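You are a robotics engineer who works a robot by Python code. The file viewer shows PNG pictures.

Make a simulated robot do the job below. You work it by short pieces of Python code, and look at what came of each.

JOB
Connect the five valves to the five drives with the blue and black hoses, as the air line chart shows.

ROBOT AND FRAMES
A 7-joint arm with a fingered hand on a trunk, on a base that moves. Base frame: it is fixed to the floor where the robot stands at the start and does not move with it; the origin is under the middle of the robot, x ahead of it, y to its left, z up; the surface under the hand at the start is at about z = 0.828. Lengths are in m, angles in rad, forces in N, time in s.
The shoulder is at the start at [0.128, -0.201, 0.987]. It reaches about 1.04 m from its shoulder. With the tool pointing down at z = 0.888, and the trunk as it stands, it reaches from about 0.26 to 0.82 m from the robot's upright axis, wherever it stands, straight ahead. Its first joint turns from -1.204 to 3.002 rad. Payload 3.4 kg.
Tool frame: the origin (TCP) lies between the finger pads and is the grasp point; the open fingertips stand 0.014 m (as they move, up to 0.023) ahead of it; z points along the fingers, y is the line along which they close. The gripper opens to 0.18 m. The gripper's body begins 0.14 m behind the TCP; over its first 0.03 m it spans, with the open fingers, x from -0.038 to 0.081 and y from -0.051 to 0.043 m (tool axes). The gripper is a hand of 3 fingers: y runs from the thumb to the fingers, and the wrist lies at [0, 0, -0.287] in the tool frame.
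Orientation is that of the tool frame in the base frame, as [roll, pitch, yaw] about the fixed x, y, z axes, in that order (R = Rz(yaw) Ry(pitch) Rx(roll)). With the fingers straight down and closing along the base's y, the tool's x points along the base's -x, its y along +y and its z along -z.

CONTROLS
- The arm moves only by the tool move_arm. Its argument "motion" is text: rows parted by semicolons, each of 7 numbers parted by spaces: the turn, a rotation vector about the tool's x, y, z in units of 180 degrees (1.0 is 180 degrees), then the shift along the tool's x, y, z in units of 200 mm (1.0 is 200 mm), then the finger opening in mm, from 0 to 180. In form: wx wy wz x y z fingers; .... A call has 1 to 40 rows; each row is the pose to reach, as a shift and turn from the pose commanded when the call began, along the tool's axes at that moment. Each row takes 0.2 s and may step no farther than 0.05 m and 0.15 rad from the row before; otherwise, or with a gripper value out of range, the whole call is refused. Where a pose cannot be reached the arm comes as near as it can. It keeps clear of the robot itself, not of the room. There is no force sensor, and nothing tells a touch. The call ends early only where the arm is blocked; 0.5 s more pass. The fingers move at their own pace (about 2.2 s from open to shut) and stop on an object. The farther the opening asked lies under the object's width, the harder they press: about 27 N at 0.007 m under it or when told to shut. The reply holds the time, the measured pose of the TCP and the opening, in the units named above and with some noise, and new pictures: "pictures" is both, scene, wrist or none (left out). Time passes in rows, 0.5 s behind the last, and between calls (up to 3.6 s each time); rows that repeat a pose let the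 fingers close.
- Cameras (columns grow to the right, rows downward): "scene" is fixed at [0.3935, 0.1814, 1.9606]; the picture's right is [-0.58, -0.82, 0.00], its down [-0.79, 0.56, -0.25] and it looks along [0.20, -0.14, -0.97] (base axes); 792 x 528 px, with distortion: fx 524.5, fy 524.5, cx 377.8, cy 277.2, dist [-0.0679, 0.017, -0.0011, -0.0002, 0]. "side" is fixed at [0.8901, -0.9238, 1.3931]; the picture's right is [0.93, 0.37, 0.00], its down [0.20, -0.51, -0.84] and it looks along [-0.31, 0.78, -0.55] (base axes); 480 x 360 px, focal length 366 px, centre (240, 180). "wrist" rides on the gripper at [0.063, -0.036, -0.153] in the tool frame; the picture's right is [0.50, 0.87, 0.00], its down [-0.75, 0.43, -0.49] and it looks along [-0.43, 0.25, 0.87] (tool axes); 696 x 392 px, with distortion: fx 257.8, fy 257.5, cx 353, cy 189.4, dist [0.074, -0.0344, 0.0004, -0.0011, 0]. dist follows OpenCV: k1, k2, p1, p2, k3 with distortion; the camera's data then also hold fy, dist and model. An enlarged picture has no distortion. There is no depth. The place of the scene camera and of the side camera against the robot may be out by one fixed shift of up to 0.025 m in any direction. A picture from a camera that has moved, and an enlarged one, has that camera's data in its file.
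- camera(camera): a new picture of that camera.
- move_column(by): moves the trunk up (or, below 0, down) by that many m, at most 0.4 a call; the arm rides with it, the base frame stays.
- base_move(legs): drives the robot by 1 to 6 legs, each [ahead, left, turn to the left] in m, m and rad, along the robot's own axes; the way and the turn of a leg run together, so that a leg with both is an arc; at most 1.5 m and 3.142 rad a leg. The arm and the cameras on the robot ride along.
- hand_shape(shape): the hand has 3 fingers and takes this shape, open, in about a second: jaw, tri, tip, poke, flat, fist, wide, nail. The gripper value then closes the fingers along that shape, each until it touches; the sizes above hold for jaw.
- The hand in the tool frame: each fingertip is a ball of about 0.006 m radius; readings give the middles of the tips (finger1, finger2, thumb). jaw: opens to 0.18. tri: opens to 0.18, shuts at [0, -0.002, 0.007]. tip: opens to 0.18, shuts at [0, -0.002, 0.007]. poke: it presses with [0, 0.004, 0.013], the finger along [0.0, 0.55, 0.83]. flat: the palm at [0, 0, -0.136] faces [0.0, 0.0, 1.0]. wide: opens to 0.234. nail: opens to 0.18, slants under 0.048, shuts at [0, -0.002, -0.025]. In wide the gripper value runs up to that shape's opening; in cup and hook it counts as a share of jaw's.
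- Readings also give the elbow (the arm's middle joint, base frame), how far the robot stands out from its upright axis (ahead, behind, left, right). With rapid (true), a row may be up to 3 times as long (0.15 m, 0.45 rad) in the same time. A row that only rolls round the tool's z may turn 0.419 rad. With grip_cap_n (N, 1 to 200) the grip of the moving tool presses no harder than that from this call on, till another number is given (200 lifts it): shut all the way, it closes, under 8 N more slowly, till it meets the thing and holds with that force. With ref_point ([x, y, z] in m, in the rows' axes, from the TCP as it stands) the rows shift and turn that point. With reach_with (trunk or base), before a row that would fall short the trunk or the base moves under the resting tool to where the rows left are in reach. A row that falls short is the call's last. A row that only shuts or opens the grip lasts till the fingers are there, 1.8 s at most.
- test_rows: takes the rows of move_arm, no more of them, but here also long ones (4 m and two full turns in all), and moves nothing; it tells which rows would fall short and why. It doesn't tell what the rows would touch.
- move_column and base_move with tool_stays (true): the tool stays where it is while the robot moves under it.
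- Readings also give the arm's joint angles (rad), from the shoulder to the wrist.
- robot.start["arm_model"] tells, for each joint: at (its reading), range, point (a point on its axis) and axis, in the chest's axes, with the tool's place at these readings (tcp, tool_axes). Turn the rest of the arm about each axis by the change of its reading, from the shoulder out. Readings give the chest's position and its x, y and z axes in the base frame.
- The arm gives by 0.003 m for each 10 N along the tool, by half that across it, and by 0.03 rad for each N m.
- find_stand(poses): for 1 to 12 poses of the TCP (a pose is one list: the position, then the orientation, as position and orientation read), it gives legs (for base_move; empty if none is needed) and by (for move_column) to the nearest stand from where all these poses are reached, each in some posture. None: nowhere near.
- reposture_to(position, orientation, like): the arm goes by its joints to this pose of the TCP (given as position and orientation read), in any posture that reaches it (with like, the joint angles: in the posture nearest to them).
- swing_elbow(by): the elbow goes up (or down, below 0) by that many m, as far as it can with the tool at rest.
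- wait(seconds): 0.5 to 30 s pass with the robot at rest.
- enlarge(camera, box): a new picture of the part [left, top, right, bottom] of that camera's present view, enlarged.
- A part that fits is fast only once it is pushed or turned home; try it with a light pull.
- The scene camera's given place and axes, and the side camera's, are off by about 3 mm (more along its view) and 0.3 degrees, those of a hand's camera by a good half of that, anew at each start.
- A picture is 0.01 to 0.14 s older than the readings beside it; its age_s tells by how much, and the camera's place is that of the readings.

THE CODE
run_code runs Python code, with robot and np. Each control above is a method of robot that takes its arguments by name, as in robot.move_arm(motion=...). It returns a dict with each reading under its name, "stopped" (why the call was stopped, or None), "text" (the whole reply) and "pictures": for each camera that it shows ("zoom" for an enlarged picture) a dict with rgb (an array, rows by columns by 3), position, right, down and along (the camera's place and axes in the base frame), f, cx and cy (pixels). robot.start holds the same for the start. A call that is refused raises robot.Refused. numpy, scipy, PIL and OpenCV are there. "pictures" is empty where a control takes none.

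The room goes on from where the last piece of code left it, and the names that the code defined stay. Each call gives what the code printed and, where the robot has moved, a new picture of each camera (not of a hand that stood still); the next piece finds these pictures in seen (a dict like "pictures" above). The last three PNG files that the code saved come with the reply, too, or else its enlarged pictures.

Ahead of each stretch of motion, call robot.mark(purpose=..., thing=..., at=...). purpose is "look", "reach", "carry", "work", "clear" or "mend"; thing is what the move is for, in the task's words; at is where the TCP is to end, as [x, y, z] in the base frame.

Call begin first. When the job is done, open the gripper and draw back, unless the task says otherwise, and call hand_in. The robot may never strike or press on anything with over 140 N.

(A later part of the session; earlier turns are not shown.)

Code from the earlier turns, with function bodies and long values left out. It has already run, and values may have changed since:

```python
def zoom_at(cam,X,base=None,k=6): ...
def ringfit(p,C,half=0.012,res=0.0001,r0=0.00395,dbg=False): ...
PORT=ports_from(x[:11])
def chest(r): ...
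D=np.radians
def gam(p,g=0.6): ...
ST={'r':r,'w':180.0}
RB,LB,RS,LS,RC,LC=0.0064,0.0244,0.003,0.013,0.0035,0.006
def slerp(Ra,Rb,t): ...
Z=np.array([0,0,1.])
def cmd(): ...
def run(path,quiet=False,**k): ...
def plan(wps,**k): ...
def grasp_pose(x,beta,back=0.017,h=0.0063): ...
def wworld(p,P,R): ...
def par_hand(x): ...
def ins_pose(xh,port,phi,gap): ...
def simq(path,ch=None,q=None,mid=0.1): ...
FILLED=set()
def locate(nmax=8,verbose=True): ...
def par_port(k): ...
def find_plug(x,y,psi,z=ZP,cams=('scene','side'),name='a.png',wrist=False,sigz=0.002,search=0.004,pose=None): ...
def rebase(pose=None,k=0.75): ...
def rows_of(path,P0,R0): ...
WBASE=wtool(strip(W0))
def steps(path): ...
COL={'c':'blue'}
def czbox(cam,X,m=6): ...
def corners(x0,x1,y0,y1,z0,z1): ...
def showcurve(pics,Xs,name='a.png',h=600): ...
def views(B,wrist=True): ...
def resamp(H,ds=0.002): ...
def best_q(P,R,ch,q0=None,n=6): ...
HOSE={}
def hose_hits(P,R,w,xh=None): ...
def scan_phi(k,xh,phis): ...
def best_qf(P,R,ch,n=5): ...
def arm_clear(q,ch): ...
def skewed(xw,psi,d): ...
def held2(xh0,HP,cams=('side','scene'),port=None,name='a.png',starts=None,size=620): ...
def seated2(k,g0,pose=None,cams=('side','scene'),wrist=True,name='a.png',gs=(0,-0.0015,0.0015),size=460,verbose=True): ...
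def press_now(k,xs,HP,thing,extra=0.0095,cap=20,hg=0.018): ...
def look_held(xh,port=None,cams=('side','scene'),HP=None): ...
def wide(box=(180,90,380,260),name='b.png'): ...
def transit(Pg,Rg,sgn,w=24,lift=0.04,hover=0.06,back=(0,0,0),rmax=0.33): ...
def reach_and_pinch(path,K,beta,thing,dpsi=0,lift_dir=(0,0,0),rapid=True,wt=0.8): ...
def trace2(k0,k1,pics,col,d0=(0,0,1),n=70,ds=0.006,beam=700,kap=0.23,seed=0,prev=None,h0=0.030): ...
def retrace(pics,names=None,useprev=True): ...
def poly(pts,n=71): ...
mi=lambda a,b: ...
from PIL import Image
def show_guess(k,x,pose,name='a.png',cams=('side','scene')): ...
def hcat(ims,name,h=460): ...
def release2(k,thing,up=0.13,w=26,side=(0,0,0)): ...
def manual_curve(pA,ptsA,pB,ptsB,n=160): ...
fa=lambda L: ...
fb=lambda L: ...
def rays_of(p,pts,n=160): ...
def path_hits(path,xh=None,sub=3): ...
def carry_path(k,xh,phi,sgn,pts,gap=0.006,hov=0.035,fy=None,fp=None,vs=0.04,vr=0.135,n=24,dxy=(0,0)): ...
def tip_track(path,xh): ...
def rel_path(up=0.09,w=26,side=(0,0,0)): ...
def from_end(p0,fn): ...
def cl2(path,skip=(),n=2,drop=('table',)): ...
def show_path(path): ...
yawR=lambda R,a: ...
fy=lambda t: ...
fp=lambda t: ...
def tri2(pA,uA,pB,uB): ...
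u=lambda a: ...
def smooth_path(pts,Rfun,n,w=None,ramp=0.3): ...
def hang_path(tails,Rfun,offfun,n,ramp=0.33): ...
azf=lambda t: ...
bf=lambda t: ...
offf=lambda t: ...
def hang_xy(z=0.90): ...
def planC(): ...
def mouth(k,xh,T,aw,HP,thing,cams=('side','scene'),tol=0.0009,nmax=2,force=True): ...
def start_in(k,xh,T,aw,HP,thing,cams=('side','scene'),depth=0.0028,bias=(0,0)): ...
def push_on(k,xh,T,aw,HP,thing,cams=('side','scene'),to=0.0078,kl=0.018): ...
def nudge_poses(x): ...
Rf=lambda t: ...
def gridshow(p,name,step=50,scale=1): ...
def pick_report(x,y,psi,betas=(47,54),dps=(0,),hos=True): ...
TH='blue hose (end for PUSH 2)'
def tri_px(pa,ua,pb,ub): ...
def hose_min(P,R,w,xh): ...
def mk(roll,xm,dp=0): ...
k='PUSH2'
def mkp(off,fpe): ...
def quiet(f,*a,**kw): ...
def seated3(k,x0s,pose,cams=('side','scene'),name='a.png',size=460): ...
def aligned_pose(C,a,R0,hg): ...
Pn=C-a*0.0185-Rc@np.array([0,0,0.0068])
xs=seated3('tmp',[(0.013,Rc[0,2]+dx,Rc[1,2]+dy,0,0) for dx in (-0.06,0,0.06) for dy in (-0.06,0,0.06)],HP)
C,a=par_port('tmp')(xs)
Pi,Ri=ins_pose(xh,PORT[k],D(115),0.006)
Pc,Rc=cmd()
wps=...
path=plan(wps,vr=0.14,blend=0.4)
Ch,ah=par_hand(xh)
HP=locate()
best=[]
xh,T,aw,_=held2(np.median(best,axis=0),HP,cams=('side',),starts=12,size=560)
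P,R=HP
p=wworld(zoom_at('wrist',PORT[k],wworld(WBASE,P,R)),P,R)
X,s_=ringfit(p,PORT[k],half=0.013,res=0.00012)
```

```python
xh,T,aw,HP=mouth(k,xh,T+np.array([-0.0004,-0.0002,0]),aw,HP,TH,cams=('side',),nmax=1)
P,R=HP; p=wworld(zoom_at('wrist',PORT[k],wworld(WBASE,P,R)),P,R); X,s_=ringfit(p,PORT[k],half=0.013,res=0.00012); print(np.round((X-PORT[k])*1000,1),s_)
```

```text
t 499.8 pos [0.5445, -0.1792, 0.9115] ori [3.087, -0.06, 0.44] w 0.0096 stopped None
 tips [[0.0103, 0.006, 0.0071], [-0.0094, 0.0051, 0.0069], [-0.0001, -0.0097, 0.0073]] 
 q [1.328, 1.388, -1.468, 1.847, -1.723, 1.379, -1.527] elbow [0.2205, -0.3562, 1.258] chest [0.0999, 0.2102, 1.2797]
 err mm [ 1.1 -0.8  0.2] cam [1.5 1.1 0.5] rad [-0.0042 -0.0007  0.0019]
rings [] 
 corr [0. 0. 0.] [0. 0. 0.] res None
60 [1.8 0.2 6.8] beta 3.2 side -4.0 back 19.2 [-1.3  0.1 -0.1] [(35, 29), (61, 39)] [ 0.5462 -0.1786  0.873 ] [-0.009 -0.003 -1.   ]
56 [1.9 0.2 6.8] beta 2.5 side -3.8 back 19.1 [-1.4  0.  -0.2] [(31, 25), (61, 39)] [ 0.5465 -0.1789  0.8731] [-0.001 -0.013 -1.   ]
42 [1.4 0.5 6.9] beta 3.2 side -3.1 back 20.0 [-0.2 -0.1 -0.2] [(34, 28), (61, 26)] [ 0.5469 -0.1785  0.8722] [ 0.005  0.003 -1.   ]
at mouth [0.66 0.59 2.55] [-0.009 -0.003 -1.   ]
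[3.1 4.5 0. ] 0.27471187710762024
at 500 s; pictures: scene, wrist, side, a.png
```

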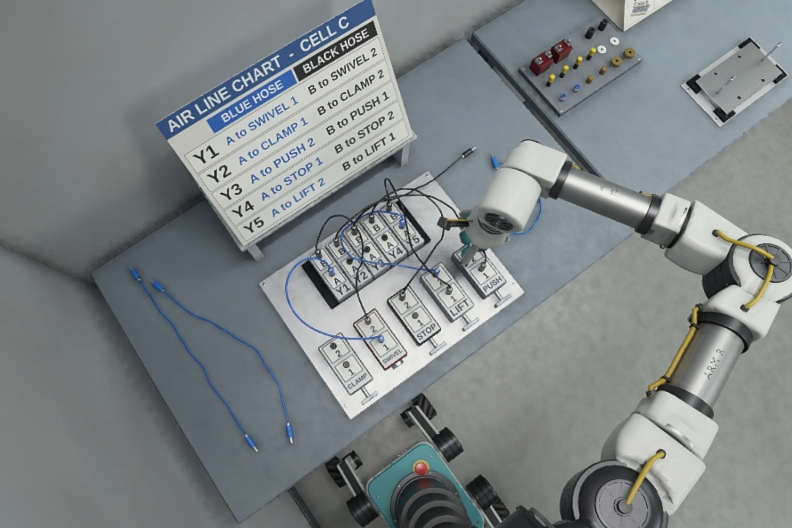

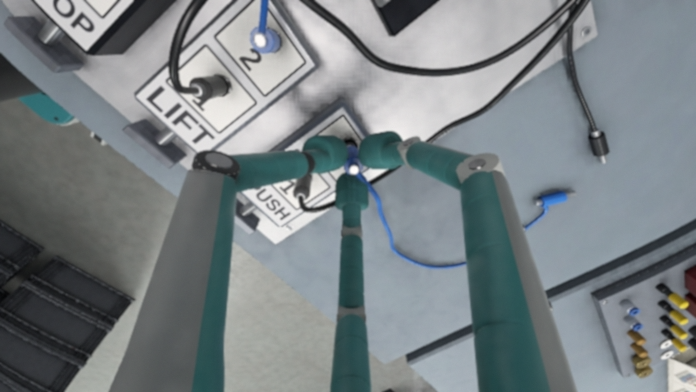

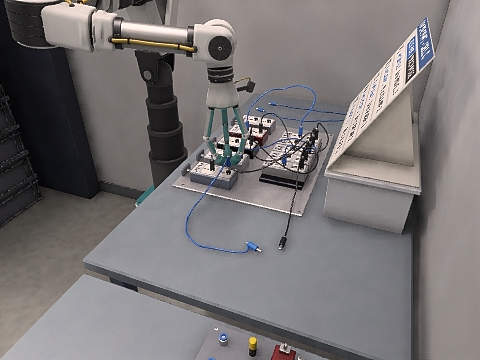

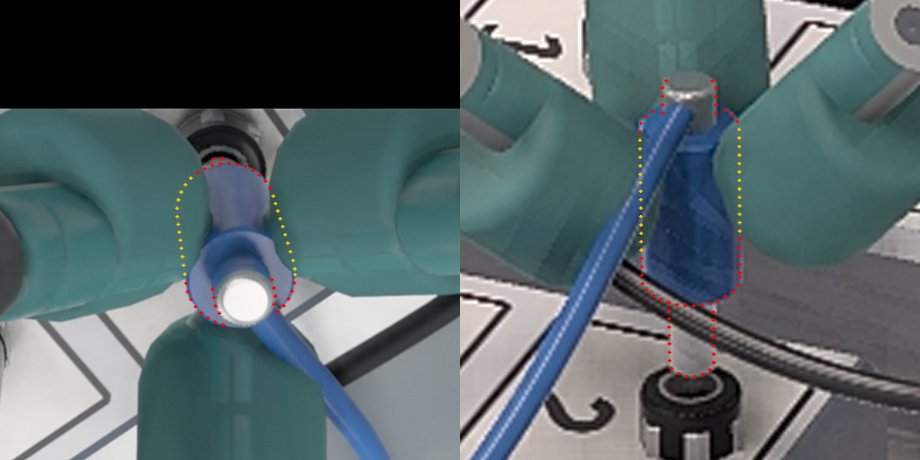

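```python
xh,T,aw,HP=start_in(k,xh,T+np.array([-0.0005,-0.0003,0]),aw,HP,TH,cams=('side',),depth=0.0042)
```

```text
t 501.0 pos [0.5435, -0.1785, 0.9053] ori [3.088, -0.06, 0.438] w 0.0096 stopped None
 tips [[0.0103, 0.006, 0.0071], [-0.0094, 0.0051, 0.0069], [-0.0001, -0.0097, 0.0073]] 
 q [1.318, 1.386, -1.473, 1.843, -1.728, 1.365, -1.525] elbow [0.2216, -0.3542, 1.256] chest [0.0995, 0.2098, 1.2802]
 err mm [0.2 0.2 0.7] cam [0.6 1.2 2.5] rad [-0.0033 -0.0003 -0.0001]
rings [] 
 corr [0. 0. 0.] [0. 0. 0.] res None
53 [1.7 0.4 6.8] beta 1.6 side -3.5 back 19.4 [-0.6  0.  -0.1] [(31, 26), (48, 33)] [ 0.546  -0.179   0.8673] [ 0.011 -0.023 -1.   ]
46 [1.7 0.5 6.8] beta 1.6 side -3.3 back 19.4 [-0.5 -0.  -0.1] [(30, 24), (49, 30)] [ 0.5461 -0.1789  0.8673] [ 0.013 -0.022 -1.   ]
46 [1.7 0.4 6.8] beta 1.7 side -3.4 back 19.3 [-0.5  0.  -0. ] [(30, 26), (48, 27)] [ 0.5461 -0.1789  0.8673] [ 0.011 -0.021 -1.   ]
started [ 0.47  0.18 -3.11] [ 0.011 -0.023 -1.   ]
at 501 s; pictures: scene, wrist, side, a.png
```

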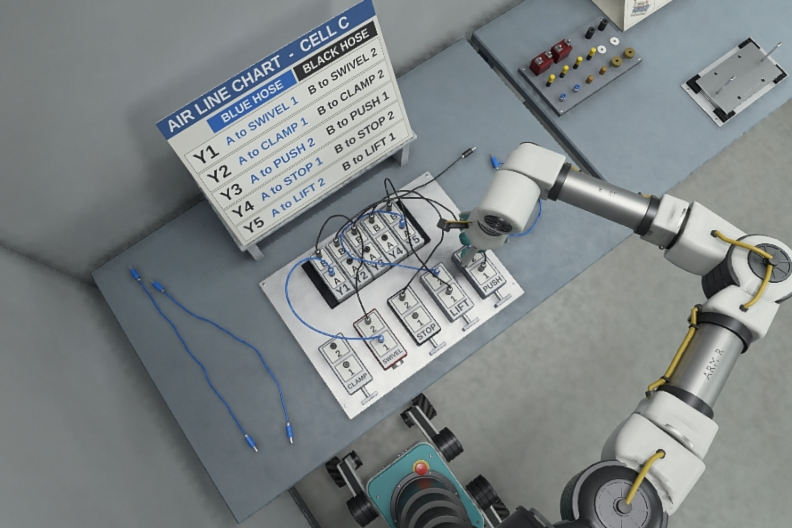

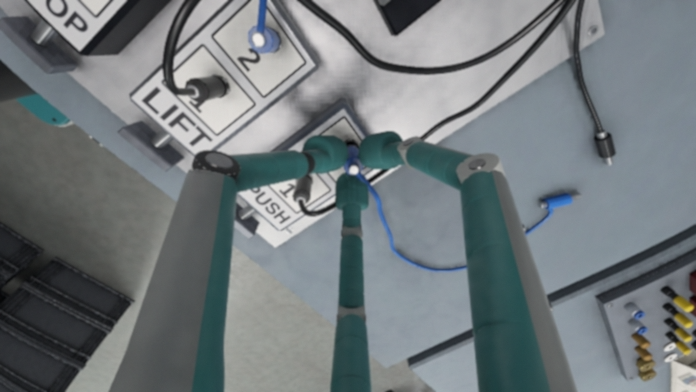

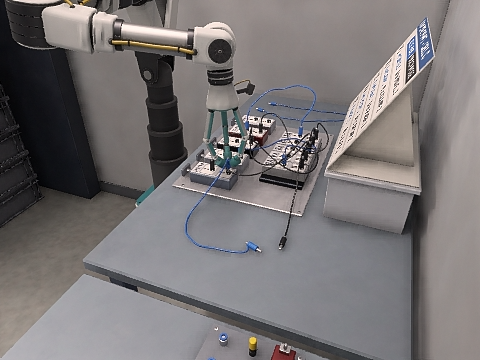

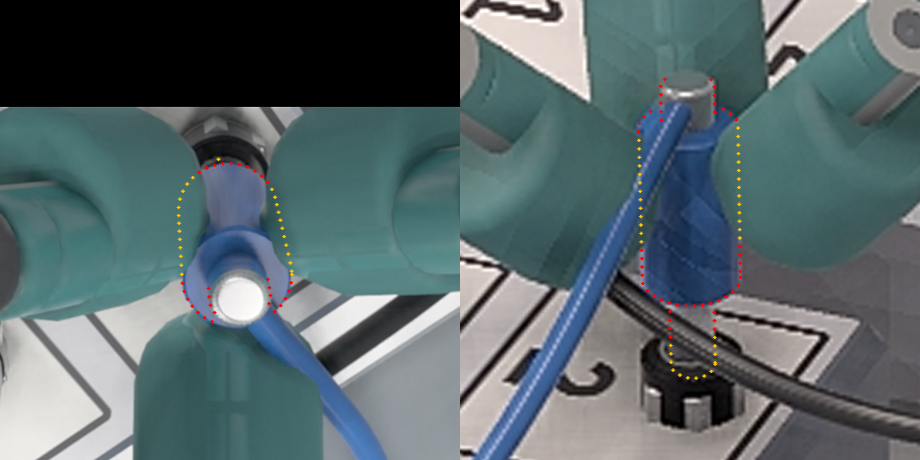

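```python
Pc,Rc=cmd(); gap=LS+(T[2]-PORT[k][2]); tot=gap+0.0095; n=int(np.ceil(tot/0.0048))
path=[(Pc,Rc,4)]+[(Pc-Z*tot*(i+1)/n,Rc,4) for i in range(n)]
robot.mark(purpose='work',thing=TH,at=list(map(float,Pc-Z*gap)))
z0=HP[0][2]
r=run(path,grip_cap_n=20)
HP=locate(); print('went down',1000*(z0-HP[0][2]),'of',1000*tot)
x_,_=seated2(k,0.001,pose=HP,gs=(0,0.002),cams=('side',))
```

```text
t 502.7 pos [0.5456, -0.1774, 0.8946] ori [3.082, -0.062, 0.437] w 0.0119 stopped None
 tips [[0.0088, 0.0066, 0.0058], [-0.0083, 0.0038, 0.0059], [0.0002, -0.0065, 0.0054]] 
 q [1.295, 1.377, -1.48, 1.829, -1.742, 1.333, -1.525] elbow [0.2253, -0.3507, 1.2538] chest [0.099, 0.2108, 1.2807]
 err mm [2.3 1.3 9.4] cam [0.8 0.6 9.5] rad [-0.0079 -0.0047 -0.0014]
rings [] 
 corr [0. 0. 0.] [0. 0. 0.] res None
went down 11.47015455206768 of 19.391335389831877
PUSH2 gap mm 1.4 tilt [-0.062  0.089] off [ 0.5 -0.3] ['side'] [(20, 15), (21, 10)] others [(20, np.float64(1.4)), (20, np.float64(0.5)), (19, np.float64(-0.5)), (18, np.float64(2.1))]
at 503 s; pictures: scene, wrist, side, a.png
```

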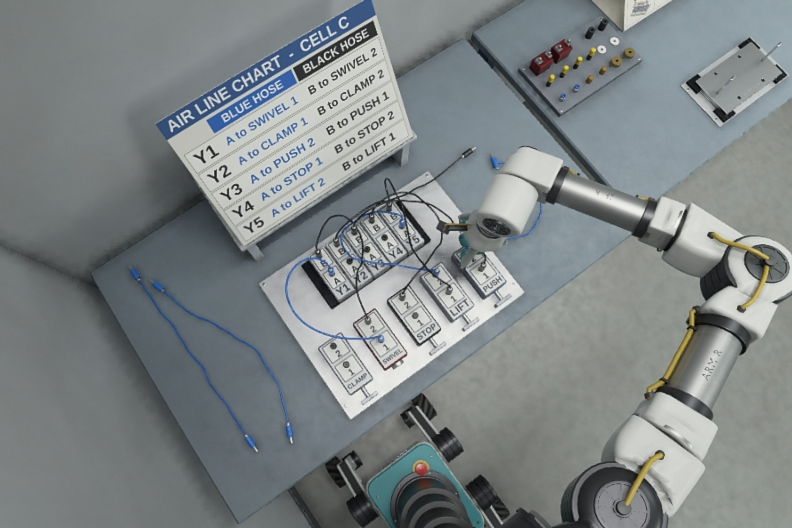

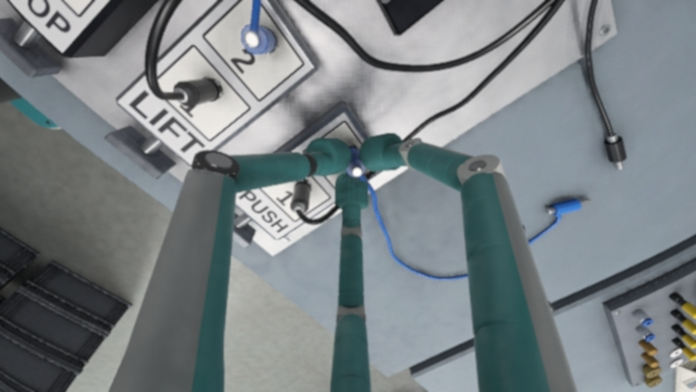

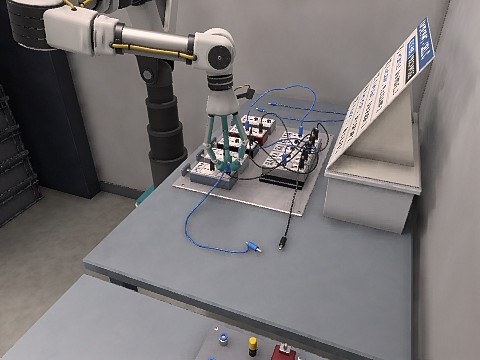

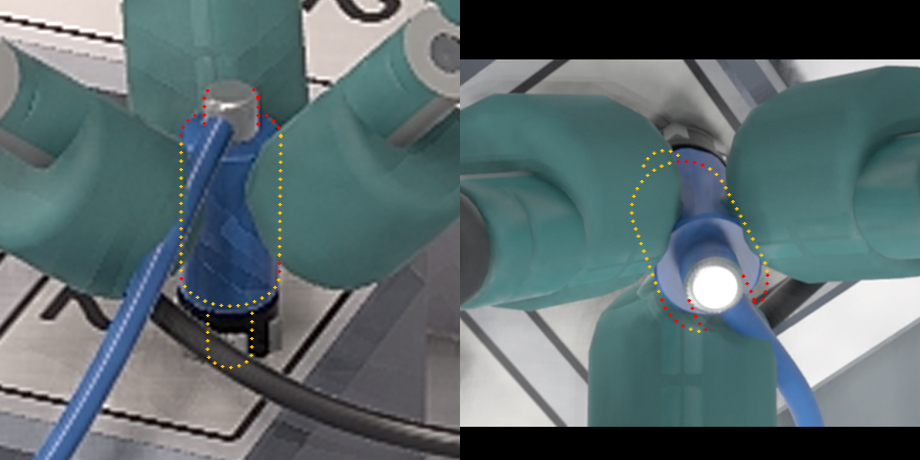

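```python
FILLED.add('PUSH2')
p0=rel_path(0.11,30,(0,0,0))
robot.mark(purpose='clear',thing=TH,at=list(map(float,p0[-1][0])))
r=run(p0,grip_cap_n=5)
x_,_=seated2('PUSH2',0.0,pose=locate(),name='b.png',gs=(0,0.001))
pics=views(corners(0.47,0.82,-0.36,0.12,0.83,1.02),wrist=False)
gridshow(pics[0],'a.png',scale=1.6); gridshow(pics[1],'c.png',scale=2.2)
```

```text
t 504.2 pos [0.5436, -0.1789, 1.003] ori [3.087, -0.058, 0.437] w 0.0309 stopped None
 tips [[0.0189, 0.0108, 0.0063], [-0.0191, 0.0112, 0.0069], [0.0003, -0.0211, 0.0065]] 
 q [1.422, 1.405, -1.337, 1.869, -1.641, 1.587, -1.539] elbow [0.2134, -0.3512, 1.2706] chest [0.1005, 0.2106, 1.28]
 err mm [ 0.3 -0.2 -1.8] cam [ 1.2 -0.6 -2.4] rad [-0.0051  0.0011 -0.0011]
rings [] 
 corr [0. 0. 0.] [0. 0. 0.] res None
PUSH2 gap mm 0.6 tilt [-0.038 -0.022] off [-0.  -0.4] ['side', 'scene'] [(55, 31), (4, 1), (32, 23)] others [(44, np.float64(0.6)), (40, np.float64(0.9)), (39, np.float64(-0.9)), (37, np.float64(1.0))]
at 504 s; pictures: scene, wrist, side, b.png, a.png, c.png
```

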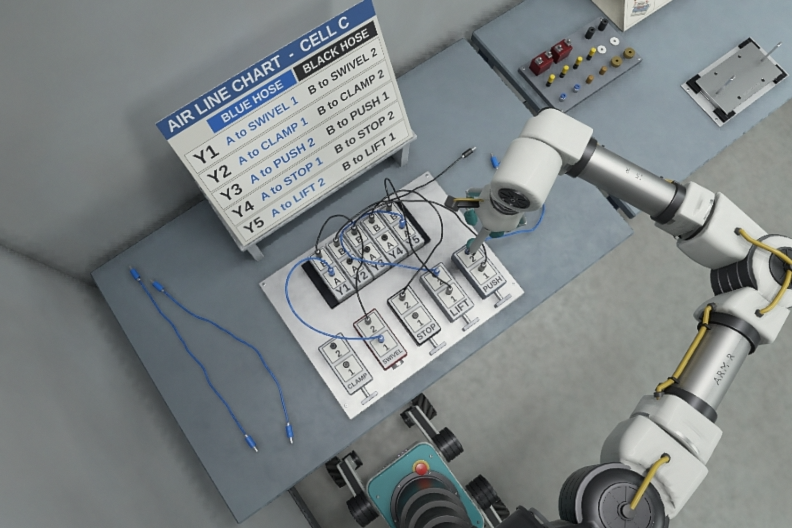

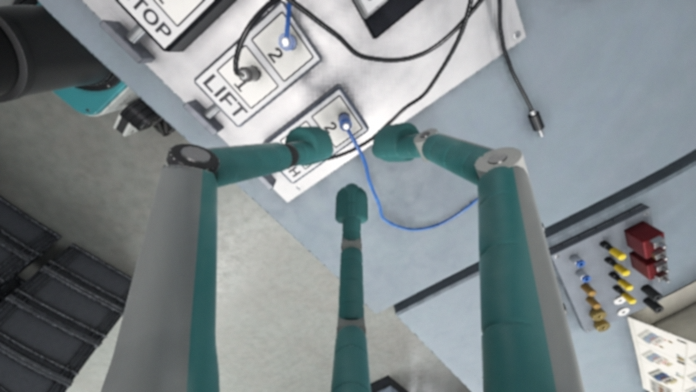

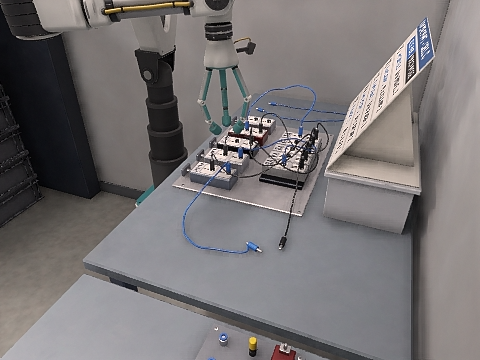

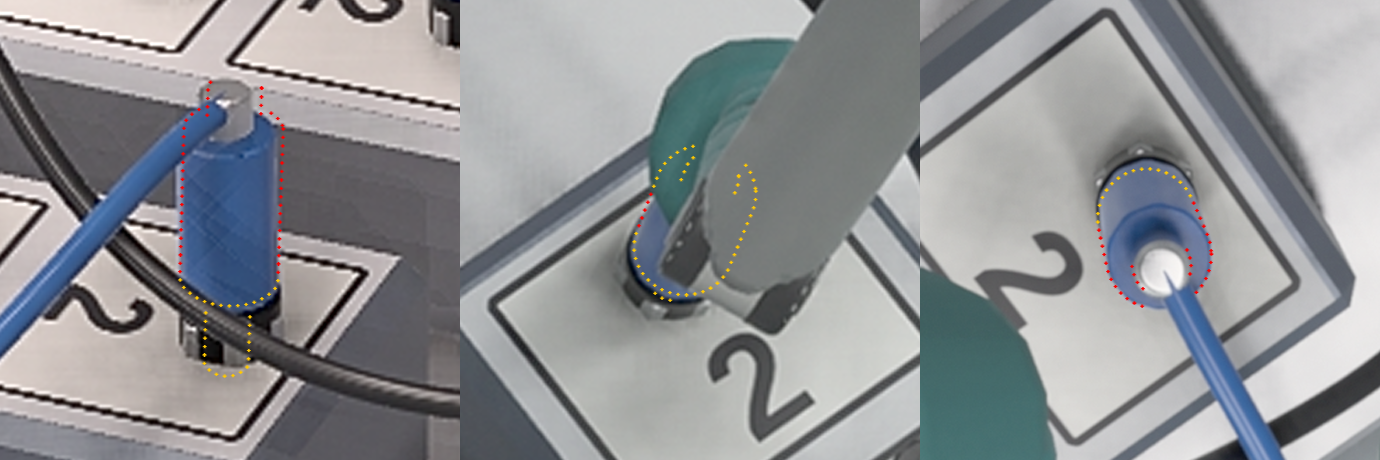

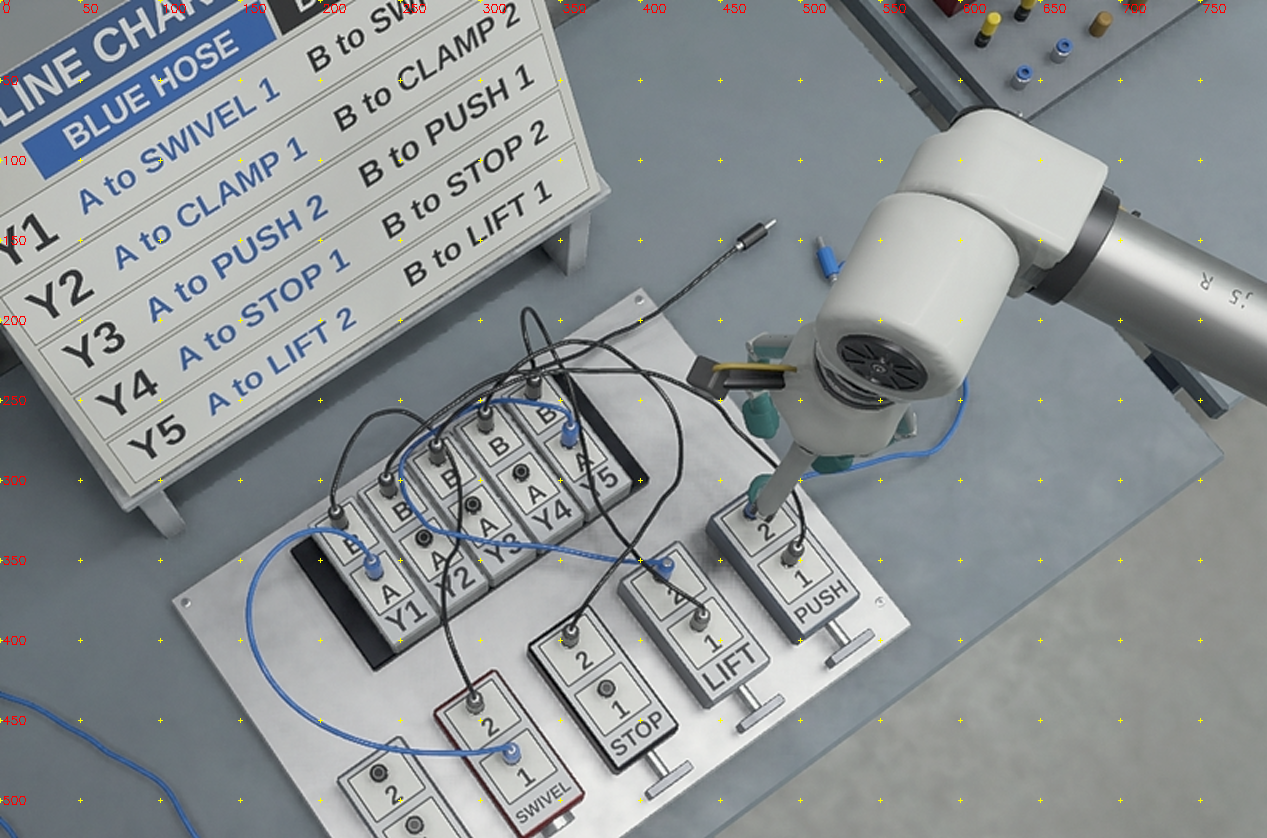

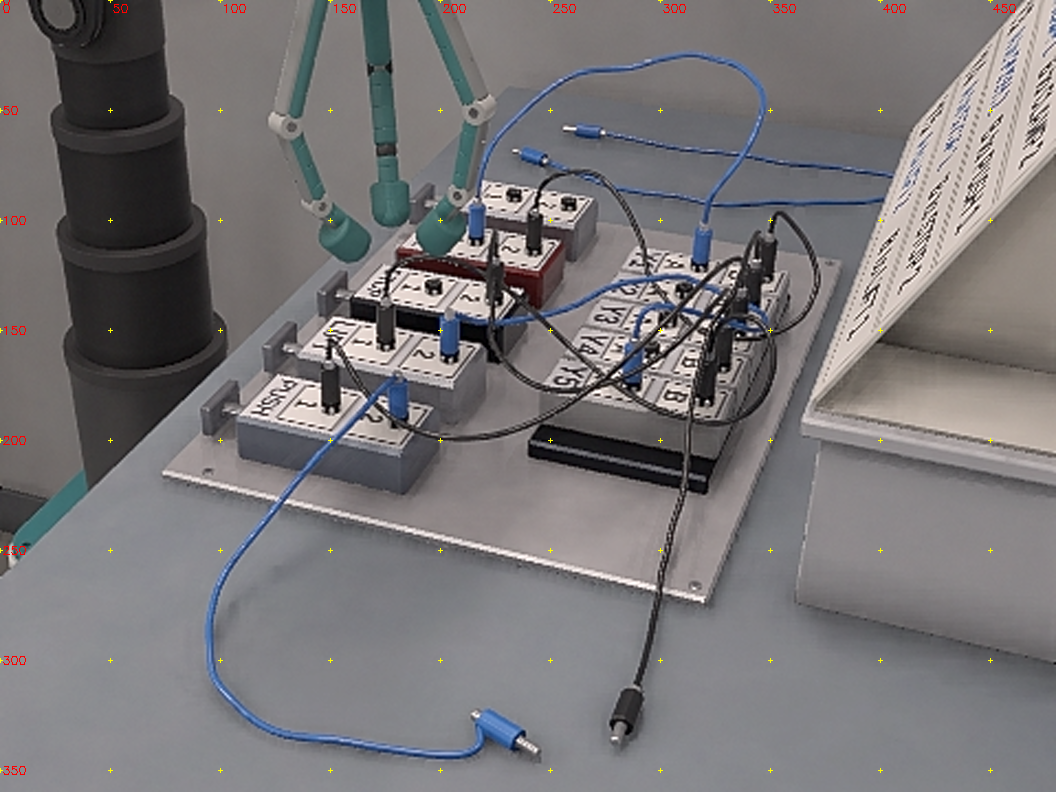

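```python
B_=corners(0.68,0.80,-0.2,0.08,0.88,0.95)
ps=czbox('scene',B_); pa=czbox('side',B_)
Image.fromarray(gam(ps,0.6)).resize((1386,924),Image.BICUBIC).save('a.png')
Image.fromarray(gam(pa,0.6)).resize((1200,900),Image.BICUBIC).save('b.png')
```

```text
at 504 s; pictures: a.png, b.png
```

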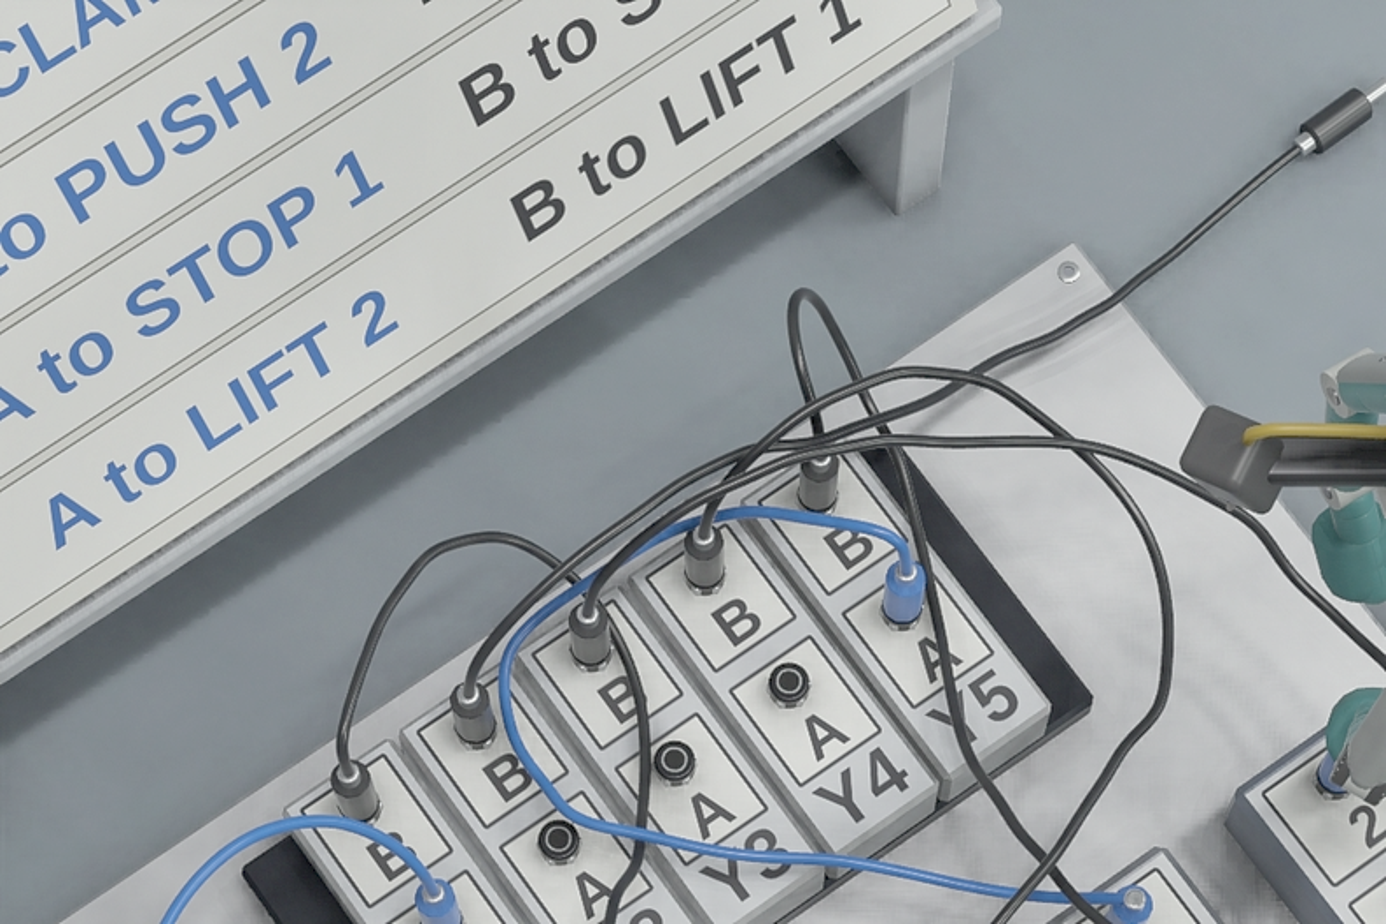

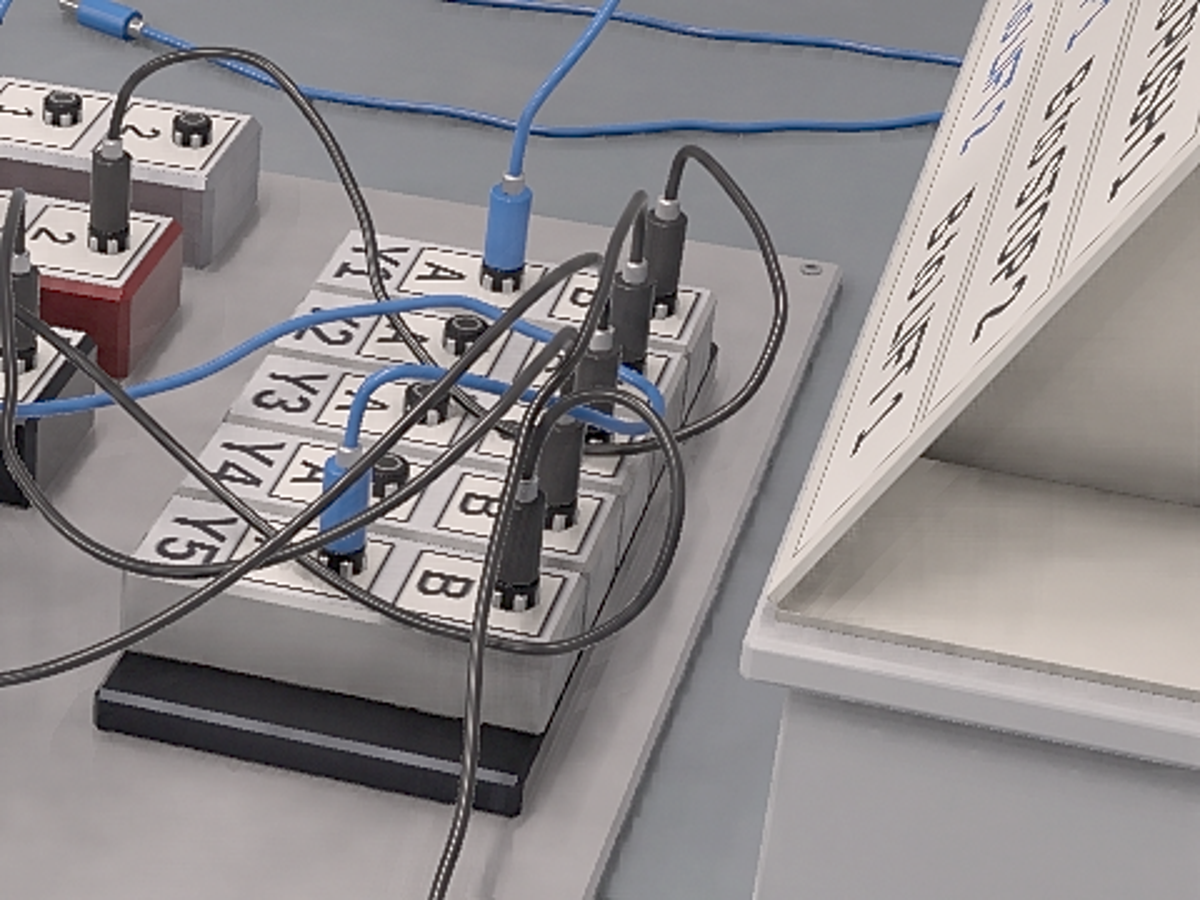

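```python
HOSE.pop('k4l',None)
s=1/1.6; t=1/2.2
def sc(pts,f): return [(x*f,y*f) for x,y in pts]
HOSE['k3']=manual_curve(pics[0],sc([(572,626),(595,595),(635,545),(660,508),(680,470),(678,415),(645,372),(605,345),(560,347),(520,372),(495,395),(486,410)],s),pics[1],sc([(494,262),(493,235),(489,300),(493,345),(515,378),(560,392),(610,385),(655,355),(700,315),(722,296),(727,320)],t))
HOSE['k4']=manual_curve(pics[0],sc([(797,543),(802,505),(785,480),(750,440),(715,400),(660,375),(590,371),(530,372),(480,392),(450,420),(437,442)],s),pics[1],sc([(330,362),(331,340),(350,375),(385,415),(440,438),(510,433),(580,400),(640,350),(700,290),(738,259),(742,285)],t))
for n in ('k3','k4'): print(n,np.round(resamp(HOSE[n],0.04),3))
retrace(pics,['b1','k1','k2'])
showcurve(pics,[HOSE[n] for n in ('k3','k4','k2','b1','k1')],h=700)
COL['c']='black'
K5=find_plug(0.7445,-0.342,D(270),name='b.png',sigz=0.001)
```

```text
mean miss mm 0.4019596213612679 len 0.40663372724950264
mean miss mm 0.4950430155293061 len 0.4065434697880198
k3 [[ 0.547 -0.008  0.902]
 [ 0.555 -0.036  0.923]
 [ 0.566 -0.072  0.91 ]
 [ 0.58  -0.108  0.911]
 [ 0.596 -0.14   0.907]
 [ 0.626 -0.163  0.9  ]
 [ 0.663 -0.169  0.908]
 [ 0.696 -0.156  0.926]
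 [ 0.714 -0.124  0.941]
 [ 0.721 -0.086  0.939]
 [ 0.722 -0.056  0.915]]
k4 [[ 0.5   -0.18   0.903]
 [ 0.525 -0.201  0.904]
 [ 0.558 -0.209  0.884]
 [ 0.598 -0.208  0.882]
 [ 0.635 -0.201  0.892]
 [ 0.664 -0.178  0.907]
 [ 0.684 -0.146  0.921]
 [ 0.7   -0.113  0.936]
 [ 0.716 -0.078  0.949]
 [ 0.722 -0.04   0.944]
 [ 0.722 -0.01   0.918]]
plug [ 0.7449 -0.342   0.8262] psi 272.0 pitch -0.5 [(93, 71), (86, 77)]
at 504 s; pictures: a.png, b.png
```

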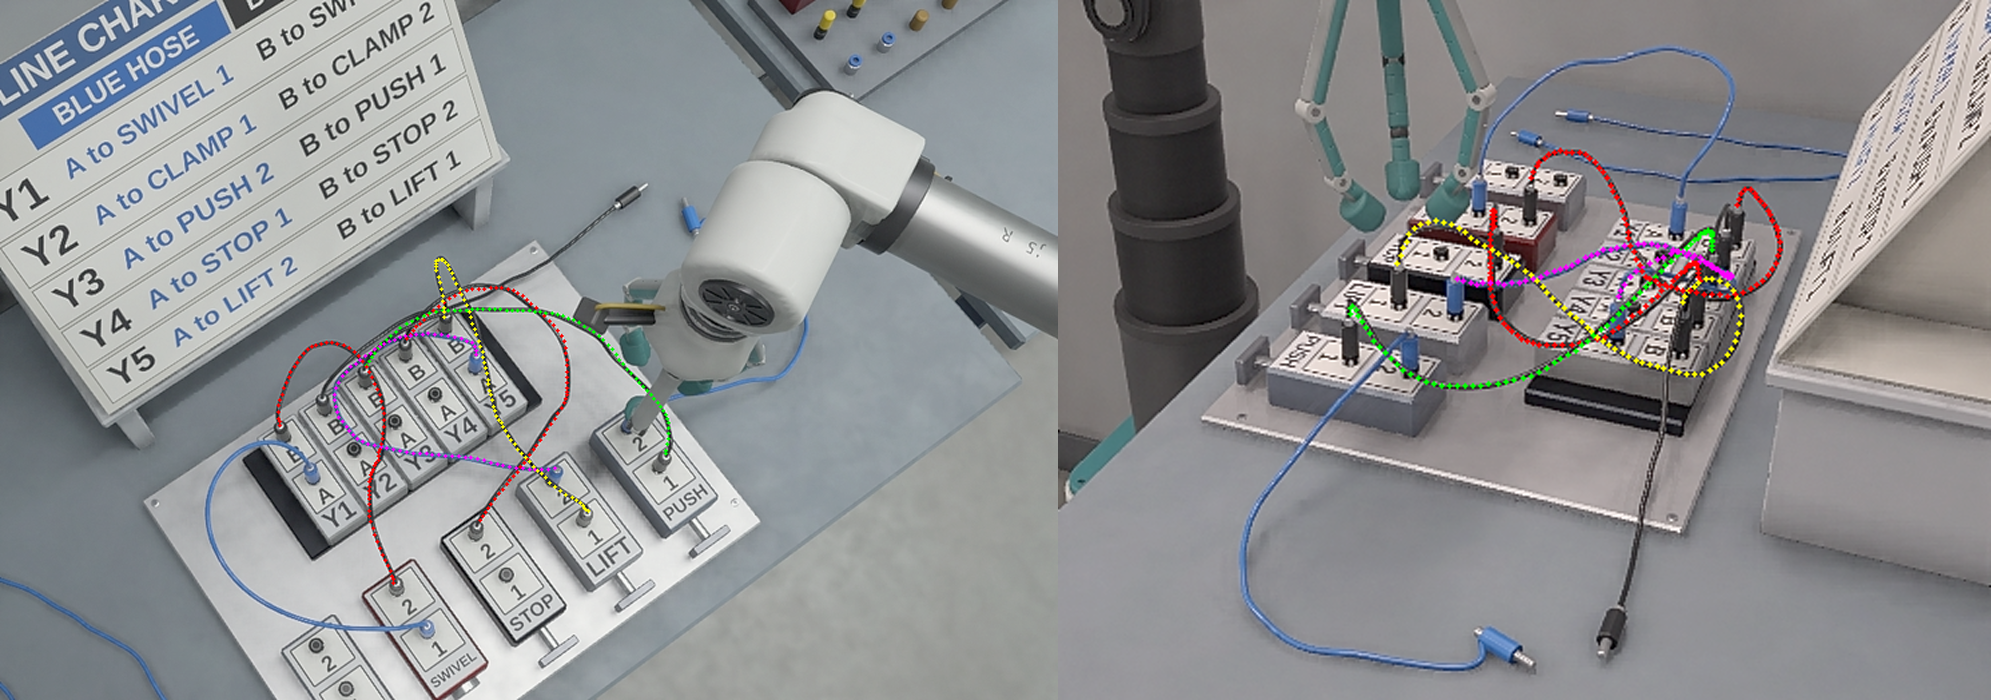

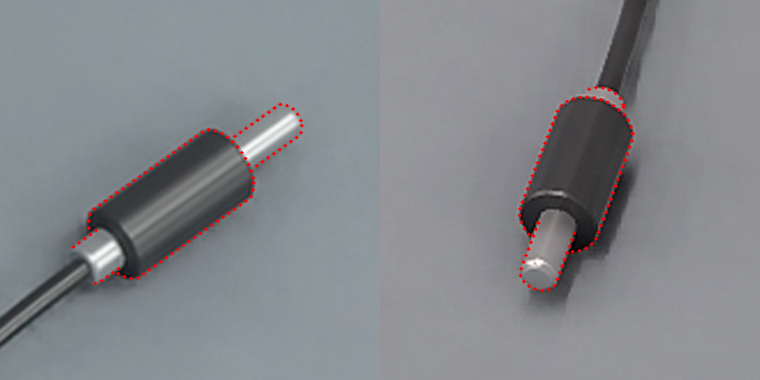

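```python
ch=chest(ST['r'])
def best_q2(P,R,ch,q7s=(-2,0,2)):
    out=[]
    for q7 in q7s:
        m,q=best_q(P,R,ch,q0=np.array([1.4,1.2,-1.5,1.6,-1.5,1.4,q7]),n=1); out.append((m,q))
    return max(out,key=lambda o:o[0])
for b in (47,50,54):
    for dp in (0,4,8):
        Pg,Rg=grasp_pose([K5[0],K5[1],K5[3]+D(dp)],D(b)); m,q=best_q2(Pg,Rg,ch)
        print(b,dp,cl2([(Pg,Rg,24)],n=3),'arm',arm_clear(q,ch),round(float(m),2),np.round(q,1),hose_hits(Pg,Rg,24))
xh0=np.array([0.001,0.005,0.0066,D(47),0,0.015])
scan_phi('CLAMP2',xh0,[60,75,90,105,120,135,150,165,180])
```

```text
47 0 [('stand', 6), ('chart', 12), ('board', 43)] arm 0.02 0.63 [ 1.4  0.7 -1.8  0.8 -2.2  1.4  1.9] {}
47 4 [('stand', 15), ('chart', 20), ('board', 46)] arm 0.029 0.64 [ 1.4  0.7 -1.8  0.9 -2.2  1.4  1.9] {}
47 8 [('stand', 23), ('chart', 29), ('board', 43)] arm 0.038 0.6 [ 1.4  0.8 -1.8  1.  -2.3  1.3  1.9] {}
50 0 [('stand', 7), ('chart', 11), ('board', 47)] arm 0.026 0.64 [ 1.4  0.7 -1.8  0.8 -2.2  1.4  1.9] {}
50 4 [('stand', 15), ('chart', 19), ('board', 50)] arm 0.033 0.66 [ 1.4  0.8 -1.8  0.9 -2.2  1.3  1.9] {}
50 8 [('stand', 23), ('chart', 27), ('board', 46)] arm 0.042 0.64 [ 1.4  0.8 -1.8  1.  -2.2  1.3  1.8] {}
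54 0 [('stand', 11), ('chart', 14), ('board', 53)] arm 0.031 0.66 [ 1.4  0.7 -1.8  0.8 -2.1  1.3  1.8] {}
54 4 [('stand', 17), ('chart', 20), ('board', 55)] arm 0.039 0.68 [ 1.4  0.8 -1.8  0.9 -2.1  1.3  1.8] {}
54 8 [('stand', 23), ('chart', 27), ('board', 51)] arm 0.046 0.7 [ 1.4  0.8 -1.7  1.  -2.2  1.3  1.8] {}
60 [('CLAMP1', 27), ('board', 38)] slant {} hover {'p': (-6, 'f1p')} upright {} q 0.05
75 [('CLAMP1', 26), ('board', 38)] slant {} hover {'p': (1, 'f1p')} upright {} q 0.12
90 [('CLAMP1', 26), ('board', 38)] slant {} hover {} upright {} q 0.15
105 [('CLAMP1', 27), ('board', 38)] slant {} hover {} upright {'p': (4, 'f2m')} q 0.21
120 [('CLAMP1', 27), ('board', 38)] slant {} hover {} upright {'p': (-7, 'f2m')} q 0.25
135 [('CLAMP1', 20), ('board', 38)] slant {} hover {} upright {'p': (-2, 'f1p')} q 0.31
150 [('CLAMP1', 12), ('board', 38)] slant {} hover {} upright {'p': (-4, 'f1p')} q 0.35
165 [('CLAMP1', 4), ('board', 38)] slant {} hover {'p': (4, 'f2m')} upright {} q 0.33
180 [('CLAMP1', 2), ('board', 38)] slant {'p': (-2, 'f2m')} hover {'p': (-8, 'f2m')} upright {} q 0.17
at 504 s; pictures: none, as the robot has not moved
```

```python
TH='black hose (end for CLAMP 2)'
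rebase(k=0.85)
Pg,Rg=grasp_pose([K5[0],K5[1],K5[3]+D(3)],D(47))
p1=transit(Pg,Rg,+1,lift=0.03,hover=0.05,back=(-0.02,-0.01,0))
print(len(p1),[cl2([p],n=1)[0] for p in p1]); path_hits(p1); q=simq(p1); print([arm_clear(q_[:7],ch) for q_ in q[::3]],np.round(q[-1],2)); print(robot.test_rows(motion=rows_of(p1,*cmd()))['text'][:200]); show_path(p1[::2])
```

```text
roll 3.46 steps [0.0258 0.3211 0.0659]
16 [('PUSH2', 97), ('PUSH2', 98), ('PUSH2', 97), ('PUSH2', 99), ('PUSH2', 99), ('PUSH2', 99), ('PUSH2', 100), ('PUSH2', 112), ('board', 111), ('stand', 85), ('stand', 55), ('stand', 45), ('stand', 42), ('stand', 30), ('stand', 19), ('stand', 14)]
hose hits: []
[0.324, 0.28, 0.216, 0.142, 0.083, 0.041] [ 1.44  0.74 -1.81  0.97 -2.22  1.42  1.91  0.    0.42 -0.22  1.22]
every row is in reach
fingertips at the last pose, as now bent (base frame): [[0.725, -0.323, 0.846], [0.763, -0.319, 0.846], [0.746, -0.344, 0.868]]
0 [ 0.548 -0.183  1.014] az 110 tilt 5 29.5
1 [ 0.575 -0.206  1.012] az 81 tilt 10 28.6
2 [ 0.608 -0.235  0.998] az 45 tilt 17 27.7
3 [ 0.64  -0.263  0.978] az 7 tilt 24 26.8
4 [ 0.673 -0.291  0.953] az 327 tilt 31 25.8
5 [ 0.706 -0.32   0.926] az 291 tilt 39 24.9
6 [ 0.723 -0.335  0.905] az 275 tilt 43 24.0
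7 [ 0.741 -0.327  0.867] az 275 tilt 43 24.0
at 504 s; pictures: scene, wrist, side
```

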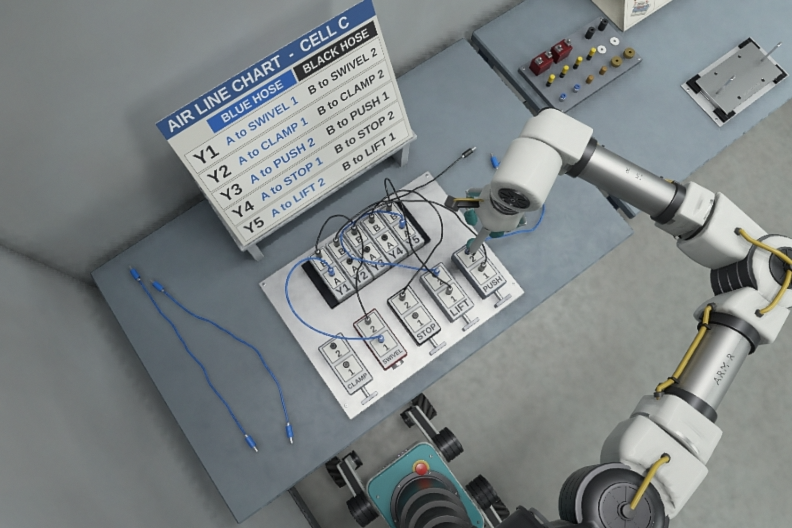

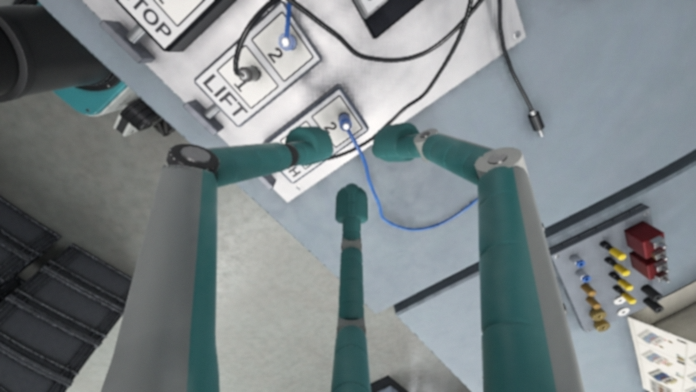

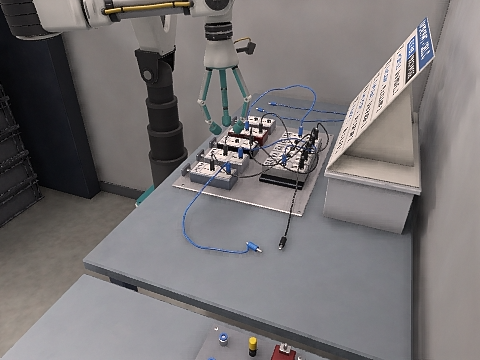

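```python
ST['bad']=False
res=reach_and_pinch(p1,K5,D(47),TH,dpsi=D(3),lift_dir=(-0.004,0.006,0))
if res:
    HP=res[3]; xh,T,aw,_=held2(res[0],HP,starts=8,size=460); print(xh)
```

```text
t 508.2 pos [0.7443, -0.3256, 0.8584] ori [-2.39, 0.0, -3.049] w 0.0249 stopped None
 tips [[0.0156, 0.0091, 0.0069], [-0.0165, 0.0093, 0.0075], [0.0003, -0.0175, 0.0071]] 
 q [1.234, 0.791, -1.377, 1.059, -2.501, 1.562, 1.822] elbow [0.3987, -0.2314, 1.1848] chest [0.1023, 0.2111, 1.2814]
 err mm [ 0.8 -0.2  3.1] cam [1.2 1.1 3.9] rad [-0.0011 -0.0001  0.006 ]
plug [ 0.7438 -0.3413  0.8265] psi 272.5 pitch -0.0 [(68, 42)]
wrist - fixed [-1.0998  0.7098] 0.5589329122003509
t 509.9 pos [0.7435, -0.3369, 0.8356] ori [-2.39, 0.0, -3.048] w 0.0148 stopped None
 tips [[0.0105, 0.0041, 0.0063], [-0.0112, 0.0043, 0.0064], [-0.0001, -0.0093, 0.0049]] 
 q [1.201, 0.782, -1.377, 1.005, -2.51, 1.503, 1.819] elbow [0.395, -0.2293, 1.1756] chest [0.102, 0.2115, 1.2814]
 err mm [-0.5  1.1  1. ] cam [-0.7  1.8 -0.2] rad [-0.0011 -0.0001  0.0021]
span 0.0217
t 511.2 pos [0.7398, -0.3308, 0.8606] ori [-2.391, 0.0, -3.049] w 0.0136 stopped None
 tips [[0.0105, 0.0041, 0.0063], [-0.0112, 0.0043, 0.0064], [0.0006, -0.0078, 0.005]] 
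 q [1.23, 0.815, -1.374, 1.084, -2.498, 1.562, 1.82] elbow [0.393, -0.2395, 1.1859] chest [0.1023, 0.2112, 1.2813]
 err mm [-0.2  1.2 -0.5] cam [-0.1  1.6  0.6] rad [-0.0001 -0.      0.0011]
in hand M [0.3 6.2 7.2] beta 44.0 side 0.1 back 17.0 shift [-0.1  0.2  0.8] ['side', 'scene'] [(32, 24), (43, 38), (26, 0)] 
 tip [ 0.7424 -0.3609  0.8497] axis [ 0.0902 -0.9945 -0.0526]
53 [0.1 6.7 7.4] beta 43.9 side 0.1 back 17.4 [0.1 0.1 0.3] [(30, 24), (43, 40), (27, 0)] [ 0.7425 -0.361   0.8494] [ 0.09  -0.994 -0.053]
52 [0.1 6.7 7.4] beta 44.0 side 0.1 back 17.4 [0.1 0.1 0.3] [(30, 23), (43, 40), (27, 0)] [ 0.7425 -0.361   0.8495] [ 0.09  -0.995 -0.052]
52 [0.1 6.7 7.4] beta 44.0 side 0.2 back 17.4 [0.1 0.1 0.3] [(30, 24), (43, 39), (27, 0)] [ 0.7425 -0.361   0.8495] [ 0.089 -0.995 -0.052]
[0.0001 0.0067 0.0074 0.767  0.002  0.0174]
at 511 s; pictures: scene, wrist, side, c.png, a.png
```

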